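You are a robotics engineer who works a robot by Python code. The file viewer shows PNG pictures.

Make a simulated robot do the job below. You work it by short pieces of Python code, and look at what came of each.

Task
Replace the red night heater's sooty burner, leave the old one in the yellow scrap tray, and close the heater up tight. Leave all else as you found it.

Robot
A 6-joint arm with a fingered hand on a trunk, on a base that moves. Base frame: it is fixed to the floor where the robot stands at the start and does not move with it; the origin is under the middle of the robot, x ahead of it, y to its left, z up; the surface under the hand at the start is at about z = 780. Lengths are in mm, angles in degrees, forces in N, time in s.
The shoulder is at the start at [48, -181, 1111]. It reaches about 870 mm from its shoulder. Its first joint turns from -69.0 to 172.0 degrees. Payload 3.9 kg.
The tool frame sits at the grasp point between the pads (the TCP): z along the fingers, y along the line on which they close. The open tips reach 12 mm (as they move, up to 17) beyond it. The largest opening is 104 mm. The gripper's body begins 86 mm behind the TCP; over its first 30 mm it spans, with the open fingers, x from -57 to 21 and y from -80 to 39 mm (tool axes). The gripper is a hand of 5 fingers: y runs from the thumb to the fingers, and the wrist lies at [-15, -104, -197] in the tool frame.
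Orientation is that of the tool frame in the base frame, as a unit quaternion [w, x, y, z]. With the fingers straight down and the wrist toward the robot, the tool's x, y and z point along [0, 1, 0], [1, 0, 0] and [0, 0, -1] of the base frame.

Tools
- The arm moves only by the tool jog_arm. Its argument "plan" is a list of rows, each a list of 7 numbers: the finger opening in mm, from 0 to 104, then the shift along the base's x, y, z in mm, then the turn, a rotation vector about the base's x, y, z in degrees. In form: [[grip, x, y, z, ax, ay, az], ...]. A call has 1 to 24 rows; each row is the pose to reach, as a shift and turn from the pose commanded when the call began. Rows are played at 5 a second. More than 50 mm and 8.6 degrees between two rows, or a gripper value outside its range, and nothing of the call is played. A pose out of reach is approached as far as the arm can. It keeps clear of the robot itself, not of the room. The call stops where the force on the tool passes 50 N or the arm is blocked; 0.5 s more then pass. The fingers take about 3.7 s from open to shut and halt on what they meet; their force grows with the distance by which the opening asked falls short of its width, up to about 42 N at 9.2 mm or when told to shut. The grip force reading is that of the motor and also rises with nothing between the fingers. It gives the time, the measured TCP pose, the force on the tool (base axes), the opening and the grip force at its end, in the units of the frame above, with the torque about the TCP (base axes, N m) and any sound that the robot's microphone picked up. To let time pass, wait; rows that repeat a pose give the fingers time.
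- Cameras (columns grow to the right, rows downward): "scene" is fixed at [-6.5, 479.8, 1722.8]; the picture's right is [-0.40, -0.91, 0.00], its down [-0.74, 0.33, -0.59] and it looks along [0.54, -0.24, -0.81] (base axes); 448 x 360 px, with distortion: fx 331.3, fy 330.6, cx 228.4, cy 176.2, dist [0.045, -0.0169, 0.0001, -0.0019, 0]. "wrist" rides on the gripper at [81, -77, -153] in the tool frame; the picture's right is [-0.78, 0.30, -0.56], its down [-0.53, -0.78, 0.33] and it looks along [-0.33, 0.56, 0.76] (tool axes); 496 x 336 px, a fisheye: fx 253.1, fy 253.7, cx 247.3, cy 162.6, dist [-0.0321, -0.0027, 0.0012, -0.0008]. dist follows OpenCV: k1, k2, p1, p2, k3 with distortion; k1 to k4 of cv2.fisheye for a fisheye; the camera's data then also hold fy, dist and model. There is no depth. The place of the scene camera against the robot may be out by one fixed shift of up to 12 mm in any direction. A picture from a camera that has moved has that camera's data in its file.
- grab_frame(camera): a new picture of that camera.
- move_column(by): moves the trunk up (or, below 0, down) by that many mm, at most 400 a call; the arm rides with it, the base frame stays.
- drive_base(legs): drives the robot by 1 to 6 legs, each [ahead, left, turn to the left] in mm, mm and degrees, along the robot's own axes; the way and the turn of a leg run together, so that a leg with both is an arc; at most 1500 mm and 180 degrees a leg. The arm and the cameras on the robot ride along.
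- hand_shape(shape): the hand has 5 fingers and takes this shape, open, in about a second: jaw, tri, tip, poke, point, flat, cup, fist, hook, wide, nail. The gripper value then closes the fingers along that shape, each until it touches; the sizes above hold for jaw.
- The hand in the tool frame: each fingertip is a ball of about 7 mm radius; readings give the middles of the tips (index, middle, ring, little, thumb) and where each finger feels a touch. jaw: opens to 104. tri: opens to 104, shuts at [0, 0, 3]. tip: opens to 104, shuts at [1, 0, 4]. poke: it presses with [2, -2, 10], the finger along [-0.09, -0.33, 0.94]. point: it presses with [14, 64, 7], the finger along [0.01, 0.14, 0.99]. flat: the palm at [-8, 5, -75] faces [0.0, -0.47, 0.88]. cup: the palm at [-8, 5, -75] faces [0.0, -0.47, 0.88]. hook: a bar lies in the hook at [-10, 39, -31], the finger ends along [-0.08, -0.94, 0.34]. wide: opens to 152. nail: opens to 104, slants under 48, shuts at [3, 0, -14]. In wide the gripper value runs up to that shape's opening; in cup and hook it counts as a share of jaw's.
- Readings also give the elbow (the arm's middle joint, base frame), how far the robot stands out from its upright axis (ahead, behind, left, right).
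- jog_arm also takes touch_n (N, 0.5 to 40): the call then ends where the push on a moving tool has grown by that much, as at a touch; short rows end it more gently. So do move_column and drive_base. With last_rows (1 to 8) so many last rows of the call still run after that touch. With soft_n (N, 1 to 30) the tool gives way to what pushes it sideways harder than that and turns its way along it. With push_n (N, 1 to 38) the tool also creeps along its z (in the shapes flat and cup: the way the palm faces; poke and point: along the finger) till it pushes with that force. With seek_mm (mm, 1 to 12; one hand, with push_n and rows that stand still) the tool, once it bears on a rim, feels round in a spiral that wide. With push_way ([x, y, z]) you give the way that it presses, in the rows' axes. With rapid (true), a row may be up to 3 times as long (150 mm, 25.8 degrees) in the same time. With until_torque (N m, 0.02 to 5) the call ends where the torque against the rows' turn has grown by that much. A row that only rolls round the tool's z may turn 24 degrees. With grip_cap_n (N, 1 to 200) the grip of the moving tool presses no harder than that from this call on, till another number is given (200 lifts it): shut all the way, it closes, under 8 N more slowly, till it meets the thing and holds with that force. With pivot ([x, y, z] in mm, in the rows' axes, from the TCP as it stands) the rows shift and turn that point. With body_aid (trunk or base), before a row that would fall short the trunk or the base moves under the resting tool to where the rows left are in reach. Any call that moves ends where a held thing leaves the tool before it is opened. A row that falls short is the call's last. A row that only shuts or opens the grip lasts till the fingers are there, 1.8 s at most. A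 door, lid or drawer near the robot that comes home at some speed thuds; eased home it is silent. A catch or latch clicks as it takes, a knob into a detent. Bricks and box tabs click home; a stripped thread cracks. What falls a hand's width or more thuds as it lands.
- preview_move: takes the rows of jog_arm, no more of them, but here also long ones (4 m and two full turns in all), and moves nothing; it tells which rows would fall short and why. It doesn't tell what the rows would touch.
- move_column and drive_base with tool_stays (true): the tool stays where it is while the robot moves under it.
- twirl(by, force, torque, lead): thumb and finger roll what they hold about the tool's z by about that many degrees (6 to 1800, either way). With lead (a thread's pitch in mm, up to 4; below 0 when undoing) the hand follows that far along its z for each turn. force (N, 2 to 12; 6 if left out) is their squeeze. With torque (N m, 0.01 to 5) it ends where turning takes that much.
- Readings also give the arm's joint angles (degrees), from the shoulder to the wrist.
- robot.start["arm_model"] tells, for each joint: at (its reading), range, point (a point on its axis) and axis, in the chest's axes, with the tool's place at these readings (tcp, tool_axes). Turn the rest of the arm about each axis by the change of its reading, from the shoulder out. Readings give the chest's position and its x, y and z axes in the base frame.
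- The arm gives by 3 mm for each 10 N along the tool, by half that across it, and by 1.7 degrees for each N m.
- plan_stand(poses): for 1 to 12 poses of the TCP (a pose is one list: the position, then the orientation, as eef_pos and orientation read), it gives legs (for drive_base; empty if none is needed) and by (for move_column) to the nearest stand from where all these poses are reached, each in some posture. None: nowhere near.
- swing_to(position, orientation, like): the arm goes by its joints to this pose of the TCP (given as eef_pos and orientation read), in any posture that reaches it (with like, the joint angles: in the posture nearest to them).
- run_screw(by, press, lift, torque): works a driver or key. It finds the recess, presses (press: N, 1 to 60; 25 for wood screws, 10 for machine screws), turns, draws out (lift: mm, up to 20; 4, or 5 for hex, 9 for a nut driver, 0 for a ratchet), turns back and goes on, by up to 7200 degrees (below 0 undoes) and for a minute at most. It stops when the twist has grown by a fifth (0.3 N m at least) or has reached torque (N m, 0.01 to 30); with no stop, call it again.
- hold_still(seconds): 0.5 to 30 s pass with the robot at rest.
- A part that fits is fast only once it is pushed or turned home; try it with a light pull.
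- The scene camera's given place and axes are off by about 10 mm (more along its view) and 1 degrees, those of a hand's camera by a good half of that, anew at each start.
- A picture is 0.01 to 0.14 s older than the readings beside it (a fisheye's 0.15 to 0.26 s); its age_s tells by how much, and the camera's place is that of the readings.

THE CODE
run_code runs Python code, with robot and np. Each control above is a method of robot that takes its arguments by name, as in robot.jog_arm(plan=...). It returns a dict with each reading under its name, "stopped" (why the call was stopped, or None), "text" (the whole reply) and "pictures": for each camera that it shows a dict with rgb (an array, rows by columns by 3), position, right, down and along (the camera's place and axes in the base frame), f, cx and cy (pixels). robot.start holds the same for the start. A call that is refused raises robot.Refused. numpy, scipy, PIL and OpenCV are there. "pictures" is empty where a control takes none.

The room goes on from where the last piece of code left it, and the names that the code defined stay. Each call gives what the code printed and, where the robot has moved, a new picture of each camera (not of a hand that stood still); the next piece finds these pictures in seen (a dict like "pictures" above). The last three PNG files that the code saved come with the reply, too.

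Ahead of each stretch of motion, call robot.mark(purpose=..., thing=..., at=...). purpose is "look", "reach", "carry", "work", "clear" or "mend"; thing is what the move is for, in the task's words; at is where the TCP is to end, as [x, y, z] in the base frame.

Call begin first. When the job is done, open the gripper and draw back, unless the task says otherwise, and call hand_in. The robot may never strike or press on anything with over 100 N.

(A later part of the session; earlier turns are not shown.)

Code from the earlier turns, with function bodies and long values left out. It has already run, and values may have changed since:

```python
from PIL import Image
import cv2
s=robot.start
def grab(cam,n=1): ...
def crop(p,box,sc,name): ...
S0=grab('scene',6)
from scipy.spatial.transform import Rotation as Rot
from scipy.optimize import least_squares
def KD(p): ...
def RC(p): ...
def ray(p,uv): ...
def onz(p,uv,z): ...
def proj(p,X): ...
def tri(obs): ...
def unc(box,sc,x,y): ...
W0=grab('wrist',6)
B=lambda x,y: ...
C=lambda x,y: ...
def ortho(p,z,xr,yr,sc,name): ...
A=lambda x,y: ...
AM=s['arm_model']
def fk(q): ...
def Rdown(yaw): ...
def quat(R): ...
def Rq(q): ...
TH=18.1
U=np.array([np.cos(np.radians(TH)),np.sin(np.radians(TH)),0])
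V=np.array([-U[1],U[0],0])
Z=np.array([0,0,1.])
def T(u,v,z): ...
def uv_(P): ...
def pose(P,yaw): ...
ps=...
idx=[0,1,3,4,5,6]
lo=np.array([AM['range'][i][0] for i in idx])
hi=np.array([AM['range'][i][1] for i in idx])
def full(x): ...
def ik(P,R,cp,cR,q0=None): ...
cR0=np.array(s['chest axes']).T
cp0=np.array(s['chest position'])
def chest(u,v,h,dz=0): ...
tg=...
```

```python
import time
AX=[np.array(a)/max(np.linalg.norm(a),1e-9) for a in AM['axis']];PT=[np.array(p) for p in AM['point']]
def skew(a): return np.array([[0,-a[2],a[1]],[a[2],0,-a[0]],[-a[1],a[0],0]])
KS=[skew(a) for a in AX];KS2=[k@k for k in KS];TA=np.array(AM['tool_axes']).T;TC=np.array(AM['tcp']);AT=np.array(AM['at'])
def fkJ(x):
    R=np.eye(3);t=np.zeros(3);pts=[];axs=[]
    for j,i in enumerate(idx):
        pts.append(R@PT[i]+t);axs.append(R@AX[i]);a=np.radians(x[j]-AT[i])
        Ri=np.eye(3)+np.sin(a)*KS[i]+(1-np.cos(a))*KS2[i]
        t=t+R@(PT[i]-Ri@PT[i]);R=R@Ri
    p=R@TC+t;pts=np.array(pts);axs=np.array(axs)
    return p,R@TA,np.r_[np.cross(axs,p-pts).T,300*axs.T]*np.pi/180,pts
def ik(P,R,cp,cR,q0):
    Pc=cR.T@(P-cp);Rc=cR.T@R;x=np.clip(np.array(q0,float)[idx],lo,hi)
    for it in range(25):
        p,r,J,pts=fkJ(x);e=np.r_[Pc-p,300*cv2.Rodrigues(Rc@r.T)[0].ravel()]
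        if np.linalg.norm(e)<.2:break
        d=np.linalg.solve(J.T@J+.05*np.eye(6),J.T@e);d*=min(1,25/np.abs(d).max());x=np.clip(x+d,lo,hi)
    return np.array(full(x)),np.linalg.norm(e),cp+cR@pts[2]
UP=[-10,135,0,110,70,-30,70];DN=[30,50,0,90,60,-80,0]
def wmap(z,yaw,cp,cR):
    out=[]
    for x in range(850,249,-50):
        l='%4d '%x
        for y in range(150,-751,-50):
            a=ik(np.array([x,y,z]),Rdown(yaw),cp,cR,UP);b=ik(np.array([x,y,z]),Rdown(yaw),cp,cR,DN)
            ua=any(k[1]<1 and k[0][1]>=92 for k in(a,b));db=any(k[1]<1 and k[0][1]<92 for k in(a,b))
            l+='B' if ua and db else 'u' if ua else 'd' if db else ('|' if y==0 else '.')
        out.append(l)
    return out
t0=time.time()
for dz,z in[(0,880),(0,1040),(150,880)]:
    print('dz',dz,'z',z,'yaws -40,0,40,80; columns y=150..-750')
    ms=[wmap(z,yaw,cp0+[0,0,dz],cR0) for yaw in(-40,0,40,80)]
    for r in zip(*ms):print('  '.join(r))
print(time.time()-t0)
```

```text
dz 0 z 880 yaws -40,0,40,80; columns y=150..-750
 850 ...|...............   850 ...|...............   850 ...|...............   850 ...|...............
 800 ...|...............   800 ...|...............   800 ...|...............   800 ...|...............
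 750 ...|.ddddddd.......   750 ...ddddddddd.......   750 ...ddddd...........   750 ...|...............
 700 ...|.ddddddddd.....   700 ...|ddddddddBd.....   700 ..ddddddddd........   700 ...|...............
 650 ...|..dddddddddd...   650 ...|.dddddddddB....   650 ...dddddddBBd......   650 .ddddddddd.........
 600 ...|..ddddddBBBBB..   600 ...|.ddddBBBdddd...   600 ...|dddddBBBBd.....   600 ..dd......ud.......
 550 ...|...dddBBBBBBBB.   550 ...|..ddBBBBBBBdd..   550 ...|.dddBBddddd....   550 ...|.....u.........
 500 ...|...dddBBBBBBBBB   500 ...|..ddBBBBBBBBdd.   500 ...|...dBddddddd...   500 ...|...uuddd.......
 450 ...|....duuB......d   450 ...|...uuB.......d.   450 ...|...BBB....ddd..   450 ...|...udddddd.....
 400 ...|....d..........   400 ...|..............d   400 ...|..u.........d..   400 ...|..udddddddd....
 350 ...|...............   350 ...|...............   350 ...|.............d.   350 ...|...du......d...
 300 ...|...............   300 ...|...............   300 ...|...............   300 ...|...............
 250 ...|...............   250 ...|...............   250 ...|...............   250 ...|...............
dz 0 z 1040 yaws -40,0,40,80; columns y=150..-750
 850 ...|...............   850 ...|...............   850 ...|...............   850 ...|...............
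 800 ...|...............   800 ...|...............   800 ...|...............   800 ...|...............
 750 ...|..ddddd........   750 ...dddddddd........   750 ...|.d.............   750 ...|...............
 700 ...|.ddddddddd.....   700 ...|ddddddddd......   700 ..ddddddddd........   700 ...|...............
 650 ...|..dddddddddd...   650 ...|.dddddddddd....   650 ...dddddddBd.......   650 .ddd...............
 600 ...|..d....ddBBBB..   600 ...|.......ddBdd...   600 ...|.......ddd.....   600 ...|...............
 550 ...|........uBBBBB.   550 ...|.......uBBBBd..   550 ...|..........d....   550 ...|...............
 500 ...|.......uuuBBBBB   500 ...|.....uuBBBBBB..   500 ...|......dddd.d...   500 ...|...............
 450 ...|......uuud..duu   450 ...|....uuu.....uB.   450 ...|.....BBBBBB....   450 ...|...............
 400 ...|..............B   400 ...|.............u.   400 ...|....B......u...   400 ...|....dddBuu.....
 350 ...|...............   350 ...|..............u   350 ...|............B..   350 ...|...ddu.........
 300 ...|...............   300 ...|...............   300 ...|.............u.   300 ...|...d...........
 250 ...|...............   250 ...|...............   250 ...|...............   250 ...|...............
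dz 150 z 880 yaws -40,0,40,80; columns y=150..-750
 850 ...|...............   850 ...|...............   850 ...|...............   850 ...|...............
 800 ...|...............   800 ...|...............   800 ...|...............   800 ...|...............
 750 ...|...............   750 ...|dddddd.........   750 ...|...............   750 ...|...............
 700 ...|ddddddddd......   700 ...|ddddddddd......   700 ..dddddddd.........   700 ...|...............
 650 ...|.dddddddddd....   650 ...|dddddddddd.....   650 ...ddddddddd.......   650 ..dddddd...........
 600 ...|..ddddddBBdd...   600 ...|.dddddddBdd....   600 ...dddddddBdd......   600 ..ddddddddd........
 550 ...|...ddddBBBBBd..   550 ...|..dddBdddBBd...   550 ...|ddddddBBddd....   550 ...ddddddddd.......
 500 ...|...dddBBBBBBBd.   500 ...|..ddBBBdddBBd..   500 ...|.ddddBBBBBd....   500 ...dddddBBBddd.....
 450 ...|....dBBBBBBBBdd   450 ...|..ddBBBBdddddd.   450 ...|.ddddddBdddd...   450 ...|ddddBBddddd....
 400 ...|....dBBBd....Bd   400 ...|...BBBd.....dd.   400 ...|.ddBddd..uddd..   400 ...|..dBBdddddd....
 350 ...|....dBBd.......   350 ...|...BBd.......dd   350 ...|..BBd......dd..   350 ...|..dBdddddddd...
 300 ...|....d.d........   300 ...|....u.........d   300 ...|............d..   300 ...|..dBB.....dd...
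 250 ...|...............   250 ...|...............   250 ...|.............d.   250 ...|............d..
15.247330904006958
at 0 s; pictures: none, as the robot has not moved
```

```python
def dmap(z,yaw,cp,cR):
    out=[]
    for x in range(800,299,-50):
        l='%3d '%x
        for y in range(100,-701,-50):
            q,e,el=ik(np.array([x,y,z]),Rdown(yaw),cp,cR,[45,25,0,80,30,-80,-yaw*.7])
            l+=(('-' if q[1]<0 else str(min(9,int(q[1]/10)))) if q[5]>-108 else '*') if e<1 else ('|' if y==0 else '.')
        out.append(l)
    return out
for dz,z in[(130,880),(130,1000),(220,880),(220,1000),(220,1060)]:
    print('dz',dz,'z',z,'yaws -80,-40,0,40,80,110; columns y=100..-700')
    ms=[dmap(z,yaw,cp0+[0,0,dz],cR0) for yaw in(-80,-40,0,40,80,110)]
    for r in zip(*ms):print(' '.join(r))
```

```text
dz 130 z 880 yaws -80,-40,0,40,80,110; columns y=100..-700
800 ..|.............. 800 ..|.............. 800 ..|.............. 800 ..|.............. 800 ..|.............. 800 ..|..............
750 ..|.............. 750 ..|...--0........ 750 ..|----00........ 750 ..|.............. 750 ..|.............. 750 ..|..............
700 ..|.............. 700 ..|-----0011..... 700 ..|----00112..... 700 .-----001........ 700 ..|.............. 700 ..|..............
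650 ..|.-----0011.... 650 ..|.----001122... 650 ..|----001222.... 650 ..----01122...... 650 -----001......... 650 ..|..............
600 ..|..----001122.. 600 ..|..---00122333. 600 ..|.---01123333.. 600 ..|---0122333.... 600 .----00112....... 600 .---****.........
550 ..|...---0012233. 550 ..|...--011233444 550 ..|..--012334444. 550 ..|---01233444... 550 ..--***12233..... 550 .**..............
500 ..|...---01123334 500 ..|...--012344555 500 ..|..--013455555. 500 ..|.--123445554.. 500 ..*****233344.... 500 ..|..............
450 ..|....--01233444 450 ..|....-013456666 450 ..|...-02457..766 450 ..|.--124566665.. 450 ..|..**334455*... 450 ..|..............
400 ..|....--***45566 400 ..|....-024...... 400 ..|...-036......7 400 ..|.--146....876. 400 ..|..*24556665... 400 ..|......*.......
350 ..|.....-***7.... 350 ..|....-02....... 350 ..|...-15........ 350 ..|..-26.......7. 350 ..|..*3579.9876.. 350 ..|....*5566*....
300 ..|.....-**...... 300 ..|....-......... 300 ..|.............. 300 ..|.............7 300 ..|...5.......7*. 300 ..|...*5689987...
dz 130 z 1000 yaws -80,-40,0,40,80,110; columns y=100..-700
800 ..|.............. 800 ..|.............. 800 ..|.............. 800 ..|.............. 800 ..|.............. 800 ..|..............
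750 ..|.............. 750 ..|.----000...... 750 ..-----0011...... 750 ..----0.......... 750 ..|.............. 750 ..|..............
700 ..|..----00...... 700 ..|.----00112.... 700 ..|----001122.... 700 .-----0111....... 700 ..|.............. 700 ..|..............
650 ..|..----00112... 650 ..|..---0011223.. 650 ..|.---0112233... 650 ..----011223..... 650 -----***1........ 650 ..|..............
600 ..|..****0012223. 600 ..|..---00122333. 600 ..|.---01233444.. 600 ..|---0122333.... 600 .-**......*...... 600 .*|..............
550 ..|...******22333 550 ..|...--012334444 550 ..|..--012345555. 550 ..|.***2334444... 550 ..|.............. 550 ..|..............
500 ..|...*.....*3444 500 ..|...-****455665 500 ..|..-**245677665 500 ..|...*24556655.. 500 ..|.....***...... 500 ..|..............
450 ..|..........*555 450 ..|....*..*7..... 450 ..|.....3.......7 450 ..|...*46....865. 450 ..|....*4555*.... 450 ..|..............
400 ..|.........*.... 400 ..|....*......... 400 ..|.............. 400 ..|....8.......7. 400 ..|...3567887*... 400 ..|..............
350 ..|.............. 350 ..|....*......... 350 ..|.............. 350 ..|.............7 350 ..|...59......*.. 350 ..|....*6788*....
300 ..|.............. 300 ..|.............. 300 ..|.............. 300 ..|.............. 300 ..|.............. 300 ..|...58.........
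dz 220 z 880 yaws -80,-40,0,40,80,110; columns y=100..-700
800 ..|.............. 800 ..|.............. 800 ..|.............. 800 ..|.............. 800 ..|.............. 800 ..|..............
750 ..|.............. 750 ..|.............. 750 ..|.............. 750 ..|.............. 750 ..|.............. 750 ..|..............
700 ..|.............. 700 ..|.----000...... 700 ..-----001....... 700 ..----0.......... 700 ..|.............. 700 ..|..............
650 ..|..----00...... 650 ..|.----00111.... 650 ..|----00112..... 650 .-----0111....... 650 ..|.............. 650 ..|..............
600 ..|.-----00112... 600 ..|.----0011222.. 600 ..|.---0112233... 600 ..----011222..... 600 -----0011........ 600 ..|..............
550 ..|..----001122.. 550 ..|..---00122333. 550 ..|.---01223334.. 550 ..|---0122333.... 550 .----001222...... 550 -----***1........
500 ..|...---0012233. 500 ..|...--011233444 500 ..|..--012334444. 500 ..|---01233444... 500 ..---0112233..... 500 .-****.****......
450 ..|...---01123334 450 ..|...--012334454 450 ..|..--012445555. 450 ..|.--023445554.. 450 ..---01233444.... 450 ..*.......**.....
400 ..|....--01233444 400 ..|....-012345565 400 ..|..--0234667665 400 ..|.--124566665.. 400 ..|--012344554... 400 ..|.....*****....
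350 ..|....--01234555 350 ..|....-01356..76 350 ..|...-0246...976 350 ..|.--1356.98765. 350 ..|*-023456665... 350 ..|....*3444**...
300 ..|....--01356..7 300 ..|....-024...... 300 ..|...-036......7 300 ..|..-146.....86. 300 ..|.*0246787766.. 300 ..|...*345565**..
dz 220 z 1000 yaws -80,-40,0,40,80,110; columns y=100..-700
800 ..|.............. 800 ..|.............. 800 ..|.............. 800 ..|.............. 800 ..|.............. 800 ..|..............
750 ..|.............. 750 ..|..---00....... 750 ..-----001....... 750 ..|.............. 750 ..|.............. 750 ..|..............
700 ..|...---0....... 700 ..|.----00111.... 700 ..|----00112..... 700 .-----0011....... 700 ..|.............. 700 ..|..............
650 ..|.-----0011.... 650 ..|..---001122... 650 ..|.---0112233... 650 ..----01122...... 650 -----001......... 650 ..|..............
600 ..|..----001122.. 600 ..|..---00122333. 600 ..|.---01223334.. 600 ..|---0122333.... 600 .----00122....... 600 --***............
550 ..|...---0112233. 550 ..|...--011233444 550 ..|..--012344444. 550 ..|---01234444... 550 ..**********..... 550 .*|..............
500 ..|...---01223344 500 ..|...--012345555 500 ..|..--023456665. 500 ..|.--123455555.. 500 ..|...**334**.... 500 ..|..............
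450 ..|....-****34455 450 ..|....-013468876 450 ..|...-0247....76 450 ..|.--134677766.. 450 ..|...*344555*... 450 ..|..............
400 ..|....-**.*45676 400 ..|....-024...... 400 ..|...-14.......8 400 ..|..*24......86. 400 ..|...24566666*.. 400 ..|..............
350 ..|.....*..*..... 350 ..|....-03....... 350 ..|.............. 350 ..|............8. 350 ..|..*469...976.. 350 ..|....*5666*....
300 ..|.....*........ 300 ..|.............. 300 ..|.............. 300 ..|.............7 300 ..|...........8*. 300 ..|...*68....7...
dz 220 z 1060 yaws -80,-40,0,40,80,110; columns y=100..-700
800 ..|.............. 800 ..|.............. 800 ..|.............. 800 ..|.............. 800 ..|.............. 800 ..|..............
750 ..|.............. 750 ..|.----000...... 750 ..-----001....... 750 ..|---0.......... 750 ..|.............. 750 ..|..............
700 ..|..----00...... 700 ..|.----00112.... 700 ..|----00112..... 700 .-----0111....... 700 ..|.............. 700 ..|..............
650 ..|..----00112... 650 ..|..---0011223.. 650 ..|.---0112233... 650 ..----011222..... 650 -----0011........ 650 ..|..............
600 ..|..----001122.. 600 ..|..---00122333. 600 ..|.---01223344.. 600 ..|---0122333.... 600 .-*********...... 600 -*|..............
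550 ..|...*****122333 550 ..|...--012234444 550 ..|..--012345554. 550 ..|-**02234444... 550 ..|.....****..... 550 ..|..............
500 ..|...***.***3444 500 ..|...--012345555 500 ..|..--0235677665 500 ..|.***24556655.. 500 ..|....*****..... 500 ..|..............
450 ..|....*....*4555 450 ..|....-**36....9 450 ..|...**36.....96 450 ..|...*357..8765. 450 ..|...*34555*.... 450 ..|..............
400 ..|....*....*.... 400 ..|....-**....... 400 ..|...*.......... 400 ..|...26.......7. 400 ..|...3567777*... 400 ..|..............
350 ..|.............. 350 ..|....-......... 350 ..|.............. 350 ..|.............7 350 ..|..*58.....97.. 350 ..|....*6777*....
300 ..|.............. 300 ..|.............. 300 ..|.............. 300 ..|.............9 300 ..|............*. 300 ..|...57.........
at 0 s; pictures: none, as the robot has not moved
```

```python
LOG=[dict(st=s,W=W0,S=S0,name='start')]
cur=s
def show(r):
    print('stopped:',r.get('stopped'),'| t',r['time'],'pos',r['eef_pos'],'uv',uv_(np.array(r['eef_pos'])),'yaw/tilt',Rot.from_matrix(Rq(r['orientation'])@Rdown(0).T).as_euler('ZYX',degrees=True),'F',r['force'],'M',r['wrist_torque'],'w',r['gripper_width'],'gf',r['grasp_force'],'q',r['joint angles'])
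    ex={k:v for k,v in r.items() if k not in s and k!='pictures'}
    if ex: print('   ',ex)
def upd(r):
    global cur
    cur=r;show(r);return r
def snap(name,n=5):
    e=dict(st={k:v for k,v in cur.items() if k!='pictures'},W=grab('wrist',n),S=grab('scene',n),name=name);LOG.append(e);print('log',len(LOG)-1,name);return e
robot.mark(purpose='reach',thing="heater's cover",at=[444,398,935])
r=upd(robot.move_column(by=200)); print(r['text'])
e=snap('up')
```

```text
stopped: None | t 2.9 pos [473.7, -313.7, 1277.2] uv [ 352.8 -445.3 1277.2] yaw/tilt [-0.  -1.6  0.2] F [0.0, 0.5, -0.3] M [0.0, 0.0, 0.01] w 103.8 gf 0.1 q [-6.2, 147.3, 0.0, 123.3, 105.8, -23.4, 48.4]
time: 2.9
eef_pos: [473.7, -313.7, 1277.2]
orientation: [0.009, 0.707, 0.707, 0.011]
force: [0.0, 0.5, -0.3]
wrist_torque: [0.0, 0.0, 0.01]
gripper_width: 103.8
grasp_force: 0.1
shape: jaw
fingertips: [[5.5, 58.2, 2.7], [-10.1, 59.4, 3.7], [-27.7, 58.7, -0.3], [-43.7, 56.6, -19.5], [-0.2, -59.1, 2.1]]
joint angles: [-6.2, 147.3, 0.0, 123.3, 105.8, -23.4, 48.4]
elbow: [72.6, -360.4, 1590.6]
trunk travel left (down, up): [-422.0, 35.0]
robot x, y, heading: [-3.9, -0.6, -0.3]
stands out: [548.0, 284.0, 284.0, 439.0]
chest position: [-28.3, -3.6, 1318.3]
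chest axes: [[1.0, 0.0, -0.0046], [0.0, 1.0, 0.0031], [0.0046, -0.0031, 1.0]]
log 1 up
at 3 s; pictures: scene, wrist
```

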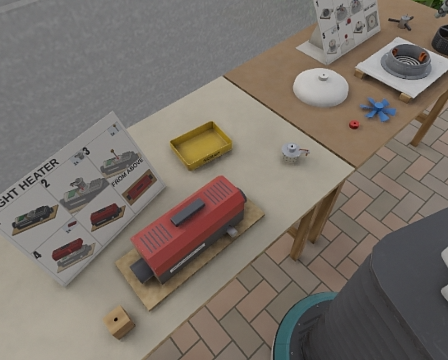

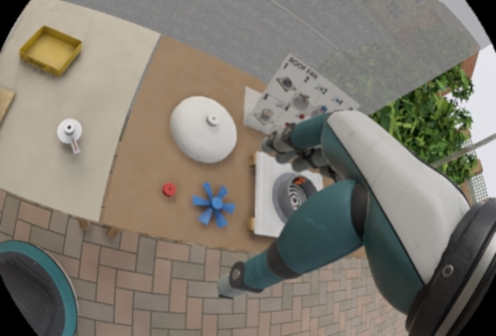

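```python
def onplane(p,uv,n,d):
    r=ray(p,uv);o=np.array(p['position']);return o+r*(d-o@n)/(r@n)
for n,uv in [('bfl',B(272,1003)),('bfr',B(848,520)),('bbl',B(101,765)),('base fl',B(338,868)),('base fr',B(742,550))]: print(n,uv_(onz(S0,uv,790)))
uf=uv_(onz(S0,B(338,868),790))[0]
for n,uv in [('seam l',B(318,832)),('seam r',B(745,492)),('wall top l',B(287,797)),('wall top r',B(745,447))]: print(n,uv_(onplane(S0,uv,U,uf)))
for n,uv in [('vent l mid',B(254,675)),('vent r mid',B(657,385)),('handle l mid',B(395,558)),('handle r mid',B(538,452))]: print(n,uv_(onplane(S0,uv,U,545)))
for z in (940,):
  for n,uv in [('h1',B(379,540)),('h2',B(408,575)),('h3',B(526,438)),('h4',B(551,467))]: print(n,uv_(onz(S0,uv,z)))
for n,uv in [('t1',B(375,160)),('t2',B(588,57)),('t3',B(685,158)),('t4',B(470,278))]: print(n,uv_(onz(S0,uv,815)))
def reach(x,y,z,yaw):
    r=robot.plan_stand(poses=[pose([x,y,z],yaw)]); return (r['legs']==[] and r['by']) if r['legs']==[] else 'no'
for yaw in(-60,-30,0,40,70):
    print(yaw,[(y,reach(470,y,900,yaw)) for y in(0,-50,-100,-150,-200,-250)])
```

```text
bfl [457.1 460.1 790. ]
bfr [457.1  21.3 790. ]
bbl [634.  459.4 790. ]
base fl [492.6 392.8 790. ]
base fr [486.8  86.9 790. ]
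seam l [492.6 393.9 850.8]
seam r [492.6  81.7 849.2]
wall top l [492.6 399.8 913.1]
wall top r [492.6  84.5 904. ]
vent l mid [545.  378.4 939.9]
vent r mid [545.  106.1 932.1]
handle l mid [545.  288.9 951.7]
handle r mid [545.  192.8 952.6]
h1 [565.6 286.2 940. ]
h2 [538.4 287.3 940. ]
h3 [563.2 187.6 940. ]
h4 [539.3 189.2 940. ]
t1 [890.3  74.7 815. ]
t2 [ 867.2 -109.3  815. ]
t3 [740.8 -94.9 815. ]
t4 [757.9  90.5 815. ]
-60 [(0, 'no'), (-50, 'no'), (-100, 'no'), (-150, 'no'), (-200, 0.0), (-250, 0.0)]
-30 [(0, 'no'), (-50, 'no'), (-100, 'no'), (-150, 0.0), (-200, 'no'), (-250, 0.0)]
0 [(0, 'no'), (-50, 'no'), (-100, 'no'), (-150, 'no'), (-200, -100.0), (-250, 0.0)]
40 [(0, 0.0), (-50, 0.0), (-100, 0.0), (-150, 0.0), (-200, 0.0), (-250, 0.0)]
70 [(0, 0.0), (-50, 0.0), (-100, 0.0), (-150, 0.0), (-200, 0.0), (-250, 0.0)]
at 3 s; pictures: scene, wrist
```

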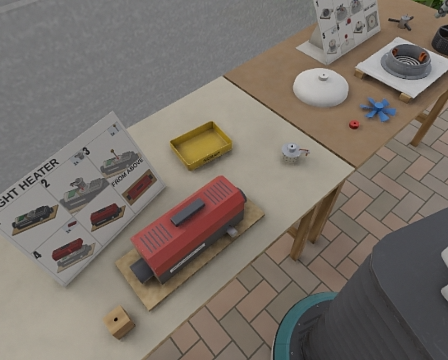

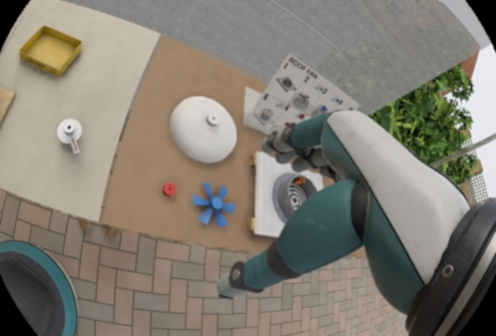

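```python
cR1=np.array(cur['chest axes']).T; cp1=np.array(cur['chest position'])
def chest(u,v,h):
    Rz=Rot.from_euler('z',h,degrees=True).as_matrix()
    return T(u,v,0)+Rz@cp1,Rz@cR1
def marg(q,e):
    if e>1: return -e
    return min(q[1]+5,75-q[1],q[3]-20,138-q[3],q[5]+112,abs(q[5])-15,q[0]+60)
def ev(st,P,yaw):
    cp,cR=chest(st[0],st[1],TH+st[2]);q,e,el=ik(P,Rdown(TH+yaw),cp,cR,[35,30,0,80,30,-70,-(yaw-st[2])*.7]);return marg(q,e),q
res=[]
for u0 in(30,65):
  for v0 in range(250,651,50):
    for h in(0,15,30,45):
        st=(u0,v0,h)
        m1=min(ev(st,T(545,241,z),0)[0] for z in(900,1050))
        if m1<0: continue
        m2=max((min(ev(st,T(480,538,z),y)[0] for z in(870,980)),y) for y in(30,50,70,90))
        m3=ev(st,T(665,-160,873),0)[0]
        m4=ev(st,T(550,-75,873),-85)[0]
        m5=ev(st,T(545,241,980),-55)[0]
        res.append((st,round(m1),round(m2[0]),m2[1],round(m3),round(m4),round(m5)))
for r_ in res: print(r_)
```

```text
((30, 250, 30), 1, -20, 90, 8, 5, -7)
((30, 300, 30), 2, -16, 90, 6, 13, 1)
((30, 350, 15), 0, -100, 90, 15, 17, -10)
((30, 350, 30), 4, -10, 90, 8, -27, -2)
((30, 400, 15), 6, -35, 90, -47, 22, -2)
((30, 450, 0), 1, -143, 90, -103, 25, -12)
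((30, 450, 15), 10, -14, 90, -100, 28, 7)
((30, 500, 0), 11, -61, 90, -146, 16, -4)
((30, 500, 15), 12, -10, 90, -158, 31, 6)
((30, 550, 0), 14, -17, 70, -193, -5, 4)
((30, 600, 0), 19, -10, 70, -243, -48, 13)
((30, 650, 0), 25, -2, 70, -293, -85, 20)
((65, 400, 15), 3, -92, 90, 10, 19, -5)
((65, 450, 15), 5, -15, 90, -67, 26, 5)
((65, 500, 0), 8, -109, 90, -123, 32, -5)
((65, 550, 0), 13, -56, 70, -173, 18, 4)
((65, 600, 0), 21, -14, 50, -226, -10, 14)
((65, 650, 0), 26, -6, 50, -280, -61, 16)
at 3 s; pictures: none, as the robot has not moved
```

```python
def prev(P,R,g=104):
    P0=np.array(cur['eef_pos']);R0=Rq(cur['orientation'])
    rv=Rot.from_matrix(R@R0.T).as_rotvec(degrees=True)
    return robot.preview_move(plan=[[g]+[float(x) for x in np.array(P)-P0]+[float(x) for x in rv]])['text']
for P,yaw in[([450,0,880],70),([450,-50,880],70),([450,-50,880],50),([450,-100,880],50),([470,0,900],40)]:
    print(P,yaw,ik(np.array(P),Rdown(yaw),cp1,cR1,[35,30,0,80,30,-70,-40])[:2]);print(prev(P,Rdown(yaw)))
```

```text
[450, 0, 880] 70 (array([ 16.2, -22.5,   0. ,  94.2,  12. , -95.4, -63.8]), np.float64(0.026440156655783375))
would fall short: row 1 (row 1: the arm can't take that pose from this posture; short by 312.0 mm and 43.0 degrees; another posture of the arm reaches the last pose; with body_aid the robot looks for a place from which the rows are in reach)
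fingertips at the last pose, as now bent (base frame): [[463.0, 58.0, 880.0], [480.0, 53.0, 879.0], [496.0, 47.0, 883.0], [509.0, 40.0, 902.0], [429.0, -54.0, 881.0]]
[450, -50, 880] 70 (array([ 15.9, -14.3,   0. ,  97.5,  20.4, -98.1, -62.2]), np.float64(0.012519555002462622))
would fall short: row 1 (row 1: the arm can't take that pose from this posture; short by 282.0 mm and 41.0 degrees; another posture of the arm reaches the last pose; with body_aid the robot looks for a place from which the rows are in reach)
fingertips at the last pose, as now bent (base frame): [[463.0, 8.0, 880.0], [480.0, 3.0, 879.0], [496.0, -3.0, 883.0], [509.0, -10.0, 902.0], [429.0, -104.0, 881.0]]
[450, -50, 880] 50 (array([ 10.6, -19.2,   0. , 102.5,   8.9, -88.7, -48.9]), np.float64(0.00978364087982066))
would fall short: row 1 (row 1: joint 2 at its end (1 is at the shoulder); short by 257.0 mm and 27.0 degrees; another posture of the arm reaches the last pose; with body_aid the robot looks for a place from which the rows are in reach)
fingertips at the last pose, as now bent (base frame): [[482.0, 0.0, 880.0], [495.0, -10.0, 879.0], [509.0, -21.0, 883.0], [519.0, -33.0, 902.0], [411.0, -94.0, 881.0]]
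[450, -100, 880] 50 (array([ 10.4,  -9.6,   0. , 104.9,  18.2, -90.3, -46.2]), np.float64(0.001703431474058255))
would fall short: row 1 (row 1: the arm can't take that pose from this posture; short by 230.0 mm and 26.0 degrees; another posture of the arm reaches the last pose; with body_aid the robot looks for a place from which the rows are in reach)
fingertips at the last pose, as now bent (base frame): [[482.0, -50.0, 880.0], [495.0, -60.0, 879.0], [509.0, -71.0, 883.0], [519.0, -83.0, 902.0], [411.0, -144.0, 881.0]]
[470, 0, 900] 40 (array([ 12.6, -23. ,   0. ,  98.9,  -6.3, -82.6, -41.9]), np.float64(78.20287038187308))
would fall short: row 1 (row 1: joint 2 at its end (1 is at the shoulder); short by 304.0 mm and 25.0 degrees; no clear posture reaches the last pose from here; it does with the base 71.0 mm ahead and 71.0 to the left; it does with the tool turned by [1.0, 15.0, 0.0] degrees about the base axes; with body_aid the robot looks for a place from which the rows are in reach)
fingertips at the last pose, as now bent (base frame): [[510.0, 43.0, 900.0], [521.0, 31.0, 899.0], [532.0, 18.0, 903.0], [540.0, 5.0, 922.0], [424.0, -36.0, 901.0]]
at 3 s; pictures: scene, wrist
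```

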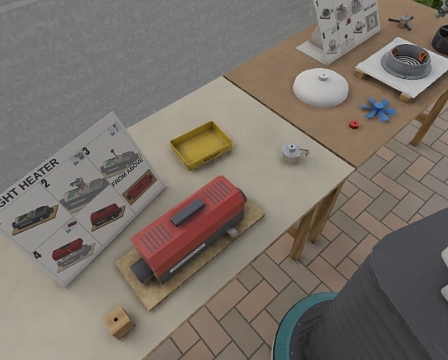

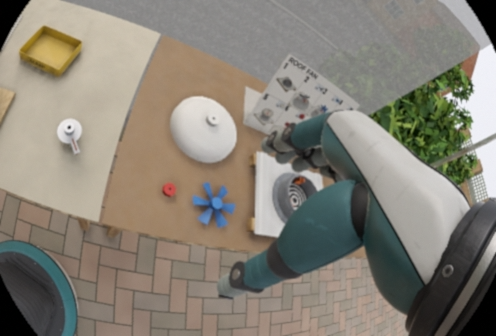

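```python
def marg(q,e):
    if e>1: return -e
    return min(q[1]+23,80-q[1],q[3]-15,142-q[3],q[5]+115,abs(q[5])-12,q[0]+66)
res=[]
for u0 in(25,55):
  for v0 in range(250,601,50):
    for h in(0,10,20,30,40):
        st=(u0,v0,h)
        m1=min(ev(st,T(545,241,z),0)[0] for z in(900,1050))
        if m1<0: continue
        m2=max((min(ev(st,T(480,538,z),y)[0] for z in(870,960)),y) for y in(40,55,70,85,100))
        if m2[0]<0: continue
        m3=ev(st,T(665,-160,873),0)[0]
        m4=ev(st,T(550,-75,873),-85)[0]
        m5=ev(st,T(545,241,980),-55)[0]
        m6=ev(st,T(555,-214,850),70)[0]
        m7=ev(st,T(800,30,860),-20)[0]
        print(st,'cover',round(m1),'block',round(m2[0]),m2[1],'parkB',round(m3),'park90',round(m4),'ins',round(m5),'new',round(m6),'tray',round(m7))
```

```text
(25, 250, 30) cover 8 block 2 100 parkB 15 park90 9 ins 7 new 14 tray 14
(25, 250, 40) cover 2 block 13 100 parkB -12 park90 -1 ins -16 new 8 tray 33
(25, 300, 30) cover 5 block 6 100 parkB 13 park90 15 ins 4 new -82 tray 8
(25, 300, 40) cover 3 block 14 85 parkB -48 park90 -61 ins -36 new -76 tray 31
(25, 350, 20) cover 8 block 0 100 parkB 26 park90 19 ins 11 new -157 tray -41
(25, 350, 30) cover 9 block 8 85 parkB -189 park90 -24 ins 2 new -163 tray -6
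(25, 400, 20) cover 10 block 4 100 parkB -44 park90 25 ins 9 new -241 tray -54
(25, 450, 10) cover 12 block 1 100 parkB -106 park90 33 ins 15 new -275 tray -90
(25, 450, 20) cover 12 block 7 85 parkB -110 park90 31 ins 7 new -300 tray -71
(25, 500, 10) cover 17 block 3 85 parkB -163 park90 35 ins 14 new -311 tray -109
(25, 550, 0) cover 17 block 1 85 parkB -196 park90 -40 ins 21 new -326 tray -147
(25, 550, 10) cover 23 block 7 55 parkB -225 park90 18 ins 14 new -348 tray -132
(25, 600, 0) cover 22 block 5 55 parkB -245 park90 -52 ins 21 new -364 tray -170
(25, 600, 10) cover 14 block 13 40 parkB -289 park90 -33 ins 15 new -384 tray -160
(55, 250, 40) cover 0 block 8 100 parkB -41 park90 -25 ins -18 new -14 tray 38
(55, 300, 30) cover 3 block 2 100 parkB 3 park90 17 ins 4 new -9 tray 33
(55, 350, 30) cover 3 block 6 100 parkB -181 park90 7 ins 1 new -117 tray 28
(55, 400, 20) cover 8 block 2 100 parkB 16 park90 24 ins 8 new -182 tray -20
(55, 450, 20) cover 6 block 4 85 parkB -66 park90 26 ins 5 new -236 tray -41
(55, 500, 10) cover 15 block 1 85 parkB -138 park90 36 ins 12 new -297 tray -81
(55, 550, 10) cover 16 block 5 70 parkB -202 park90 35 ins 11 new -338 tray -105
(55, 600, 0) cover 23 block 2 55 parkB -231 park90 -116 ins 19 new -344 tray -146
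at 3 s; pictures: none, as the robot has not moved
```

```python
for st in[(25,250,33),(10,230,35),(25,270,33)]:
    print(st)
    for n,P,y in[('cover',T(545,241,940),0),('cover up',T(545,241,1050),0),('screw',T(545,241,920),50),('screw up',T(545,241,1020),50),('screw up',T(545,241,1020),90),('block',T(480,538,870),95),('block up',T(480,538,960),95),('park',T(665,-160,873),0),('park up',T(665,-160,980),0),('ins',T(545,241,900),-45),('ins up',T(545,241,990),-45),('ins up',T(545,241,990),-25),('new',T(555,-214,850),85),('new up',T(555,-214,950),85),('new',T(555,-214,850),105),('new up',T(555,-214,950),105),('tray',T(800,10,860),-10)]:
        m,q=ev(st,P,y);print('  ',n,y,round(m),q)
```

```text
(25, 250, 33)
   cover 0 25 [  5.2   1.6   0.  115.4 -17.7 -88.4  28.7]
   cover up 0 6 [  18.1    2.1    0.   123.9  -18.1 -108.8   21.9]
   screw 50 25 [ -0.3  25.6   0.  117.4  30.9 -77.2  -4.2]
   screw up 50 14 [  6.6  34.8   0.  127.6  39.4 -89.2   6.8]
   screw up 90 25 [ 14.1  43.4   0.  115.9  72.5 -90.4 -30.3]
   block 95 6 [ 29.4 -16.7   0.   73.3  15.7 -82.2 -55.7]
   block up 95 4 [ 32.9 -19.2   0.   84.3  13.4 -95.7 -50.6]
   park 0 7 [-31.3  73.    0.   76.9  52.6 -22.5  41.2]
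   park up 0 -207 [-39.8  95.9   0.   96.   74.8 -21.4  44.4]
   ins -45 16 [ 12.1  -6.8   0.   94.9 -43.1 -95.9  70. ]
   ins up -45 7 [  19.1   -7.5    0.   103.5  -46.2 -107.6   59.3]
   ins up -25 14 [  14.7   -5.6    0.   111.7  -37.  -101.2   42.7]
   new 85 -15 [   9.9   64.7    0.    26.1  103.5  -87.9 -116.7]
   new up 85 -7 [ -29.2   86.6    0.    44.6  146.6  -79.3 -113.2]
   new 105 -80 [  35.6   57.8    0.     7.    71.4 -104.8 -140.4]
   new up 105 8 [  12.8   72.2    0.    33.7  100.  -104.  -123.2]
   tray -10 23 [ 36.9  33.7   0.   38.1  12.9 -46.1  23.2]
(10, 230, 35)
   cover 0 26 [  7.5   2.5   0.  112.2 -17.9 -88.3  30.8]
   cover up 0 7 [  19.9    3.1    0.   120.6  -18.1 -108.    24.1]
   screw 50 27 [  2.1  24.8   0.  114.7  29.8 -77.2  -3.7]
   screw up 50 17 [  9.1  33.    0.  124.6  37.6 -90.    6.2]
   screw up 90 24 [ 16.4  41.6   0.  113.   70.4 -91.4 -30.6]
   block 95 8 [ 33.4 -14.5   0.   67.4  17.5 -79.1 -54.3]
   block up 95 6 [ 36.3 -16.6   0.   79.1  15.4 -92.7 -48.9]
   park 0 8 [-30.6  72.4   0.   76.6  50.5 -23.6  43.9]
   park up 0 -208 [-40.7  96.4   0.   96.   73.6 -21.4  47.7]
   ins -45 18 [ 14.8  -5.4   0.   91.2 -42.1 -96.6  72.4]
   ins up -45 7 [  21.5   -5.9    0.    99.8  -44.9 -108.2   62.1]
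   ins up -25 14 [  17.    -4.1    0.   108.2  -36.3 -101.5   45.4]
   new 85 -6 [  14.5   64.2    0.    21.1  100.   -87.6 -117.9]
   new up 85 -10 [ -37.5   89.8    0.    44.9  155.9  -76.4 -114.9]
   new 105 -77 [   5.8   63.5    0.    38.1  102.5  -99.2 -122.4]
   new up 105 6 [   6.1   74.3    0.    37.1  107.3 -100.6 -120.5]
   tray -10 16 [ 41.4  33.5   0.   30.6  11.  -43.2  23.2]
(25, 270, 33)
   cover 0 24 [  2.9   6.2   0.  117.6 -13.7 -88.9  30.8]
   cover up 0 5 [  15.9    7.7    0.   126.5  -12.5 -110.1   25.3]
   screw 50 23 [ -3.5  31.6   0.  118.5  34.9 -73.4  -1.5]
   screw up 50 13 [  1.7  44.8   0.  128.8  44.9 -81.5  11.5]
   screw up 90 26 [ 10.7  50.3   0.  116.4  77.6 -84.8 -30.8]
   block 95 8 [ 27.1 -15.3   0.   77.7  17.  -84.5 -56. ]
   block up 95 5 [ 30.9 -17.6   0.   88.4  14.9 -98.  -50.8]
   park 0 6 [-31.5  73.8   0.   74.   59.6 -20.8  34.6]
   park up 0 -207 [-39.1  95.1   0.   93.2  77.8 -21.6  40.2]
   ins -45 18 [ 10.3  -4.1   0.   97.5 -40.5 -96.7  69.5]
   ins up -45 6 [  17.6   -4.4    0.   106.2  -43.2 -108.9   59. ]
   ins up -25 12 [  13.    -1.8    0.   114.2  -33.3 -102.7   43.4]
   new 85 -75 [   0.8   65.8    0.    34.5  112.8  -90.3 -112.8]
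   new up 85 0 [ -10.5   79.8    0.    36.8  127.9  -88.1 -111.8]
   new 105 -105 [  36.8   58.1    0.     4.7   69.4 -107.  -143.3]
   new up 105 -8 [  26.3   69.9    0.    22.5   85.5 -107.4 -130.2]
   tray -10 21 [ 37.4  35.4   0.   35.9  15.6 -44.7  20.6]
at 3 s; pictures: none, as the robot has not moved
```

```python
for st in[(20,420,22),(20,480,17),(20,540,12),(0,480,17)]:
    print(st)
    for n,P,y in[('cover',T(545,241,940),0),('cover up',T(545,241,1060),0),('screw',T(545,241,920),40),('screw up',T(545,241,1020),40),('mid',T(510,400,1010),65),('block',T(480,538,870),80),('block up',T(480,538,960),80),('mid',T(545,60,1040),-40),('park up',T(555,-80,950),-88),('park',T(555,-80,873),-88),('ins',T(545,241,900),-50),('ins up',T(545,241,990),-50)]:
        m,q=ev(st,P,y);print('  ',n,y,round(m),q)
```

```text
(20, 420, 22)
   cover 0 23 [ -2.3  27.4   0.  118.5   9.1 -81.8  33. ]
   cover up 0 12 [   7.8   38.9    0.   129.9   22.  -100.3   40.1]
   screw 40 28 [ -6.8  45.8   0.  114.   46.8 -62.8  -0.9]
   screw up 40 10 [ -9.1  69.7   0.  123.9  58.4 -57.4  16.1]
   mid 65 11 [  16.6   14.1    0.   121.7   39.2 -103.5  -22.1]
   block 80 10 [ 15.6 -13.2   0.   95.7  17.6 -89.9 -53.5]
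   block up 80 7 [  20.8  -15.7    0.   105.7   15.4 -104.2  -48.4]
   mid -40 -75 [-23.2  89.5   0.  124.3  46.2 -79.8 105. ]
   park up -88 19 [ -2.7  59.9   0.   86.3  24.7 -96.1 106.3]
   park -88 27 [  2.9  47.7   0.   73.4  11.6 -87.9 101.2]
   ins -50 20 [  8.3   6.7   0.  100.  -28.4 -94.7  66. ]
   ins up -50 6 [  15.3    8.1    0.   109.2  -28.4 -108.7   57.7]
(20, 480, 17)
   cover 0 27 [ -1.8  33.6   0.  115.4  17.  -77.   30.5]
   cover up 0 15 [  6.   48.2   0.  126.6  31.3 -91.3  40.3]
   screw 40 32 [ -3.   47.9   0.  108.4  54.9 -62.6 -10.4]
   screw up 40 13 [ -3.7  67.5   0.  117.9  66.2 -59.8   3.1]
   mid 65 14 [  16.5   21.     0.   120.3   48.3 -101.1  -23.9]
   block 80 13 [ 14.5 -10.    0.   98.1  22.6 -93.6 -56.8]
   block up 80 7 [  19.9  -11.9    0.   108.3   21.6 -107.8  -50.4]
   mid -40 -59 [-23.2  91.7   0.  116.2  46.4 -68.9  96.1]
   park up -88 24 [ 13.4  51.3   0.   70.9  12.5 -90.8  89.5]
   park -88 36 [ 16.6  43.5   0.   57.2   4.4 -79.3  89.1]
   ins -50 23 [  8.8  10.8   0.   98.8 -22.9 -91.6  62.9]
   ins up -50 9 [  15.5   12.9    0.   108.3  -21.6 -106.1   56. ]
(20, 540, 12)
   cover 0 32 [  1.1  37.2   0.  110.3  24.  -73.   24.6]
   cover up 0 21 [  8.1  51.4   0.  120.8  37.2 -85.6  34.1]
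   screw 40 33 [  3.7  46.9   0.  100.4  61.  -65.9 -21.9]
   screw up 40 19 [  5.7  60.6   0.  109.6  70.5 -68.3 -10.9]
   mid 65 16 [ 17.8  26.3   0.  116.6  55.9 -99.4 -28. ]
   block 80 17 [ 14.6  -6.    0.   98.7  28.1 -96.6 -59.8]
   block up 80 5 [  19.8   -7.1    0.   109.3   28.8 -110.3  -51.9]
   mid -40 -3 [-12.9  80.9   0.  105.1  41.1 -68.3  77.6]
   park up -88 34 [ 31.8  44.5   0.   49.5   0.9 -80.   76. ]
   park -88 13 [ 38.1  39.    0.   28.2  -6.7 -63.5  78.7]
   ins -50 27 [ 10.7  14.5   0.   95.7 -17.8 -87.8  59.4]
   ins up -50 13 [  16.8   17.2    0.   105.3  -15.3 -102.4   53.9]
(0, 480, 17)
   cover 0 31 [  2.5  31.7   0.  111.2  16.8 -77.2  27.5]
   cover up 0 20 [ 11.4  42.7   0.  121.8  28.6 -93.6  34.4]
   screw 40 36 [  2.3  44.4   0.  103.9  54.2 -66.  -14.1]
   screw up 40 22 [  4.7  58.3   0.  113.2  63.7 -69.3  -2.7]
   mid 65 14 [  19.6   20.2    0.   115.6   47.7 -101.   -26.1]
   block 80 15 [ 17.7  -8.3   0.   93.8  24.2 -92.3 -56.7]
   block up 80 9 [  22.7   -9.8    0.   104.2   23.6 -106.1  -49.9]
   mid -40 -13 [-17.5  85.    0.  110.6  41.5 -71.4  89. ]
   park up -88 26 [ 21.3  47.5   0.   63.    6.7 -88.8  85.1]
   park -88 33 [ 24.3  41.1   0.   48.1  -0.1 -76.1  86.3]
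   ins -50 25 [ 12.1  11.    0.   94.4 -22.6 -90.3  62.8]
   ins up -50 11 [  18.4   13.     0.   103.8  -21.3 -104.4   56. ]
at 3 s; pictures: none, as the robot has not moved
```

```python
def basepose():
    cR=np.array(cur['chest axes']).T;h=np.degrees(np.arctan2(-cR[0,1],cR[1,1]))
    return np.array(cur['robot x, y, heading'][:2]),h
def arcleg(P,h):
    p0,h0=basepose();th=np.radians(h-h0);c,s_=np.cos(np.radians(h0)),np.sin(np.radians(h0))
    d=np.array([[c,s_],[-s_,c]])@(np.array(P[:2])-p0)
    M=np.eye(2) if abs(th)<1e-4 else np.array([[np.sin(th),-(1-np.cos(th))],[1-np.cos(th),np.sin(th)]])/th
    a=np.linalg.solve(M,d);return [float(a[0]),float(a[1]),float(h-h0)]
robot.mark(purpose='reach',thing="heater's cover",at=[444,398,940])
leg=arcleg(T(-15,480,0),TH+17);print(leg)
r=upd(robot.drive_base(legs=[[x/2 for x in leg]]));print(r['robot x, y, heading'],r['chest position'],basepose())
e=snap('half')
```

```text
[-15.955849553787548, 486.80661153094326, 35.1]
stopped: None | t 5.5 pos [499.6, 75.1, 1278.2] uv [ 498.2  -83.8 1278.2] yaw/tilt [16.8 -1.7  0.1] F [-0.2, -0.1, -0.6] M [0.03, 0.01, 0.01] w 103.8 gf 0.1 q [-6.1, 147.5, 0.0, 123.1, 106.6, -23.4, 47.7]
[-42.6, 234.7, 16.9] [-69.5, 226.7, 1317.6] (array([-42.6, 234.7]), np.float64(16.892958634264794))
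log 2 half
at 5 s; pictures: scene, wrist
```

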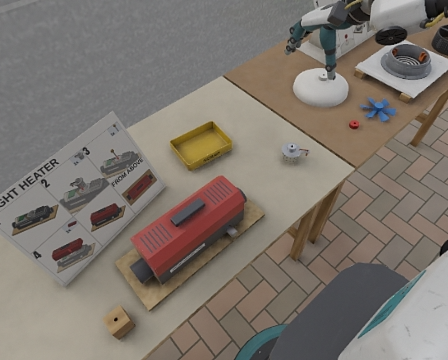

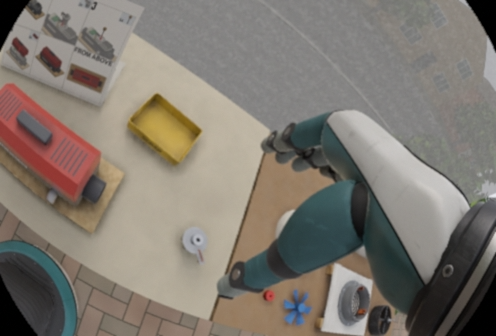

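```python
leg=arcleg(T(-15,480,0),TH+17);print(leg)
r=upd(robot.drive_base(legs=[leg]));print(r['robot x, y, heading'],r['chest position'],basepose())
e=snap('standX')
crop(e['W'],(0,0,300,336),4,'a.png')
crop(LOG[2]['W'],(0,0,300,336),4,'b.png')
```

```text
[-13.553527781909683, 248.92985476853377, 18.207041365735208]
stopped: None | t 8.0 pos [404.4, 466.7, 1278.9] uv [ 529.4  318.  1278.9] yaw/tilt [34.5 -1.5  0. ] F [0.3, -0.7, 0.6] M [0.01, 0.0, 0.02] w 103.8 gf 0.0 q [-6.1, 147.5, 0.0, 123.1, 106.6, -23.4, 47.7]
[-161.5, 458.9, 34.6] [-184.1, 438.0, 1319.4] (array([-161.5,  458.9]), np.float64(34.533900300578985))
log 3 standX
at 8 s; pictures: scene, wrist, a.png, b.png
```

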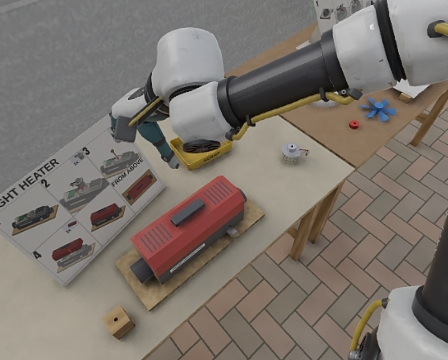

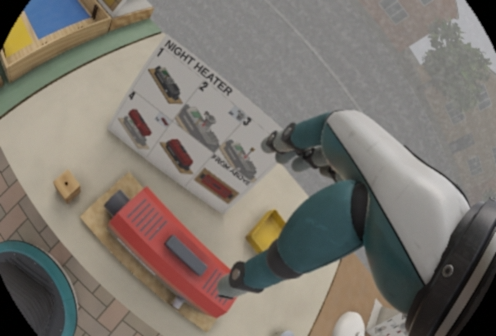

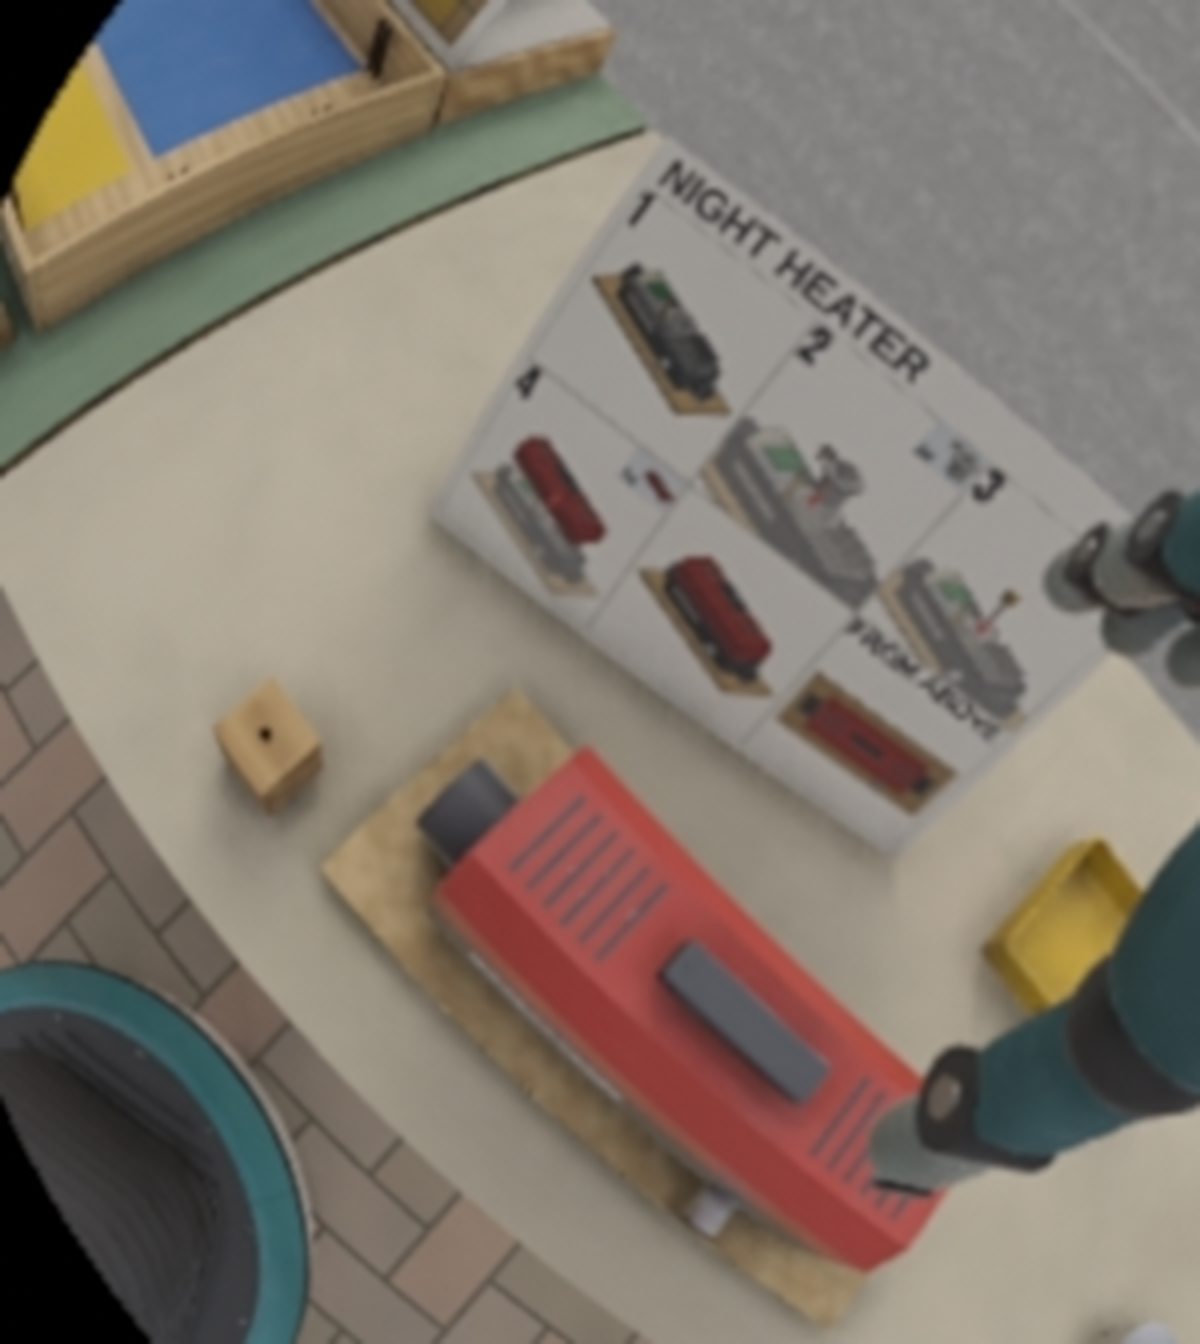

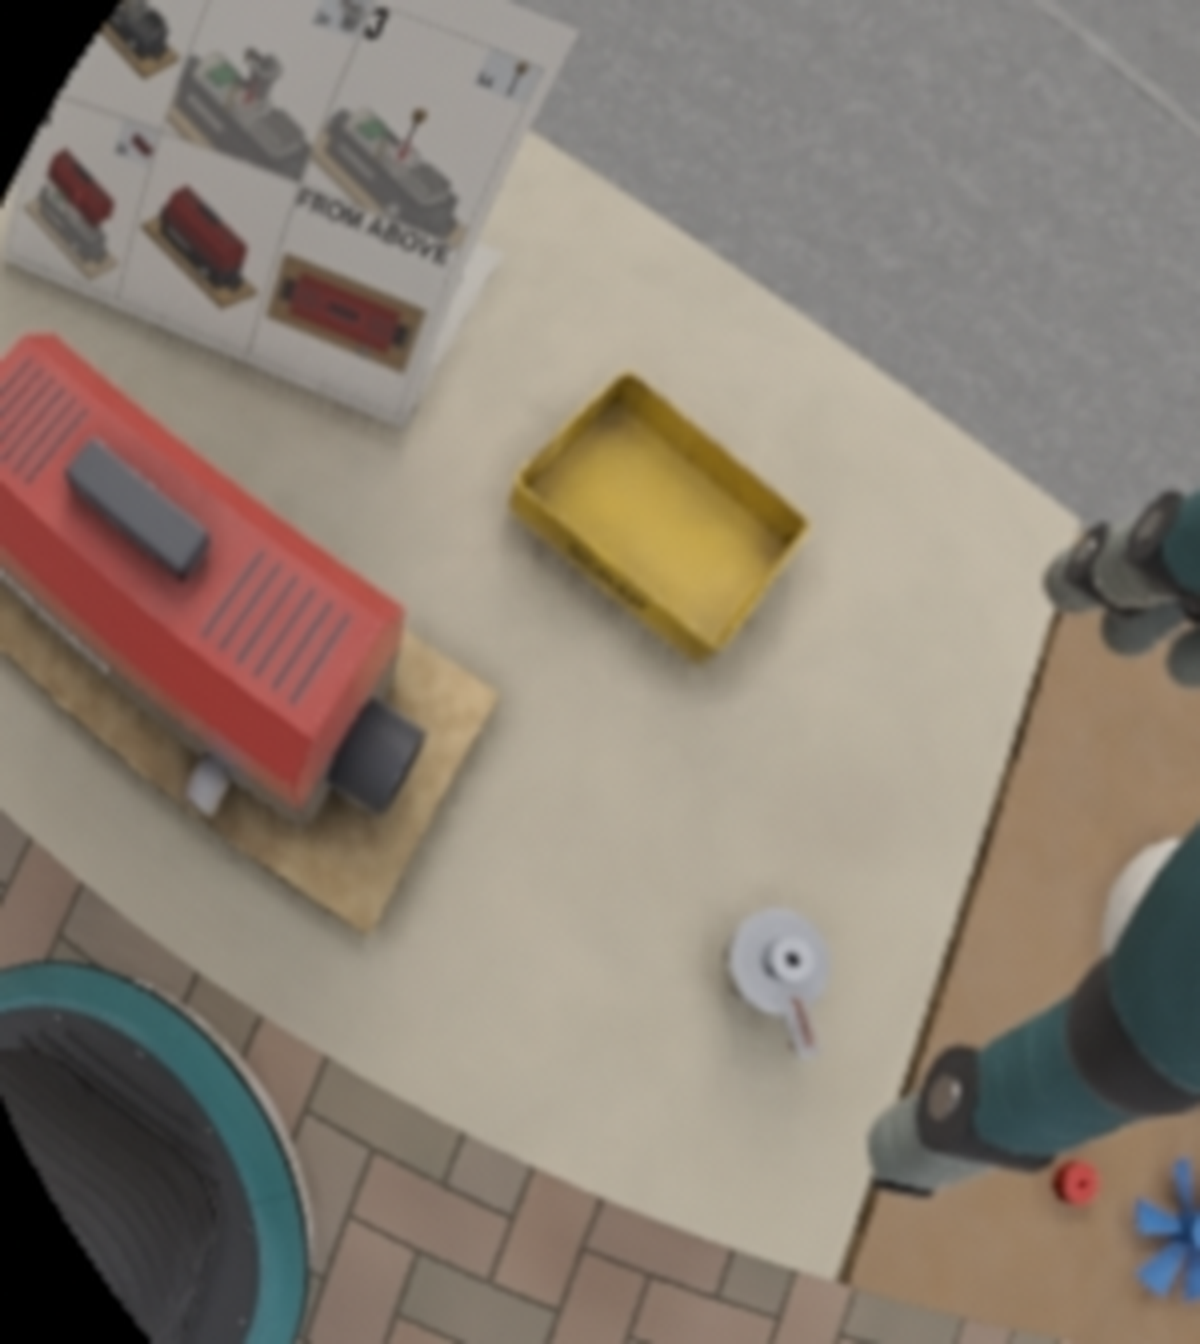

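```python
F4=lambda x,y:unc((0,0),4,x,y)
W2,W3=LOG[2]['W'],LOG[3]['W']
for n,a,b in[('h bl',(94,439),(692,939)),('h fl',(66,471),(660,974)),('h br',(209,537),(832,1066)),('h fr',(184,574),(801,1105))]:
    X,e_=tri([(W2,F4(*a)),(W3,F4(*b))]);print(n,uv_(X),e_)
X,e_=tri([(W2,F4(792,959)),(W0,A(346,342))]);print('burner',uv_(X),e_)
X,e_=tri([(W2,F4(578,32)),(S0,C(337,333))]);print('sign top r',uv_(X),e_)
def chestnow(): return np.array(cur['chest position']),np.array(cur['chest axes']).T
def ikn(P,R,q0=None): return ik(np.array(P,float),R,*chestnow(),cur['joint angles'] if q0 is None else q0)
qg,e_,el=ikn(T(545,245,1060),Rdown(TH),[15,45,0,120,30,-90,30]);print(qg,e_)
cp,cR=chestnow()
for t in np.linspace(0,1,9):
    q=np.array(cur['joint angles'])*(1-t)+qg*t;p,R,pts=fk(q);print(uv_(cp+cR@p),uv_(cR@R[:,2])*100,uv_(cp+cR@pts[3]))
```

```text
h bl [578.5 296.8 948.6] [2.3, 2.3]
h fl [553.9 297.5 949.4] [3.0, 3.0]
h br [577.6 199.  948.2] [0.9, 0.9]
h fr [552.6 198.8 946.1] [2.8, 2.8]
burner [ 579.  -206.5  857. ] [2.8, 2.8]
sign top r [ 916.9  223.4 1051.3] [9.0, 9.0]
[ 15.3  38.2   0.  118.1  26.  -94.7  29.7] 0.02296151716563909
[ 527.6  320.4 1281.7] [   2.9    0.7 -100. ] [ 156.3  160.5 1594.6]
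[ 533.4  281.  1270.5] [  4.3  -0.7 -99.9] [ 158.1   97.5 1547.4]
[ 540.5  246.7 1252. ] [  6.8  -2.  -99.8] [ 160.3   48.7 1486.4]
[ 548.3  219.3 1227.2] [  9.4  -3.1 -99.5] [ 163.8   17.2 1415.5]
[ 555.3  200.8 1197. ] [ 11.3  -4.  -99.3] [ 169.     4.8 1339.4]
[ 560.1  192.8 1163.1] [ 11.9  -4.5 -99.2] [ 175.9   12.5 1262.8]
[ 561.   196.8 1127.3] [ 10.4  -4.2 -99.4] [ 183.9   39.6 1190.6]
[ 556.5  214.1 1091.9] [  6.5  -2.8 -99.8] [ 192.1   84.6 1127.5]
[ 545.  245. 1060.] [   0.   -0. -100.] [ 198.9  144.5 1077.3]
at 8 s; pictures: none, as the robot has not moved
```

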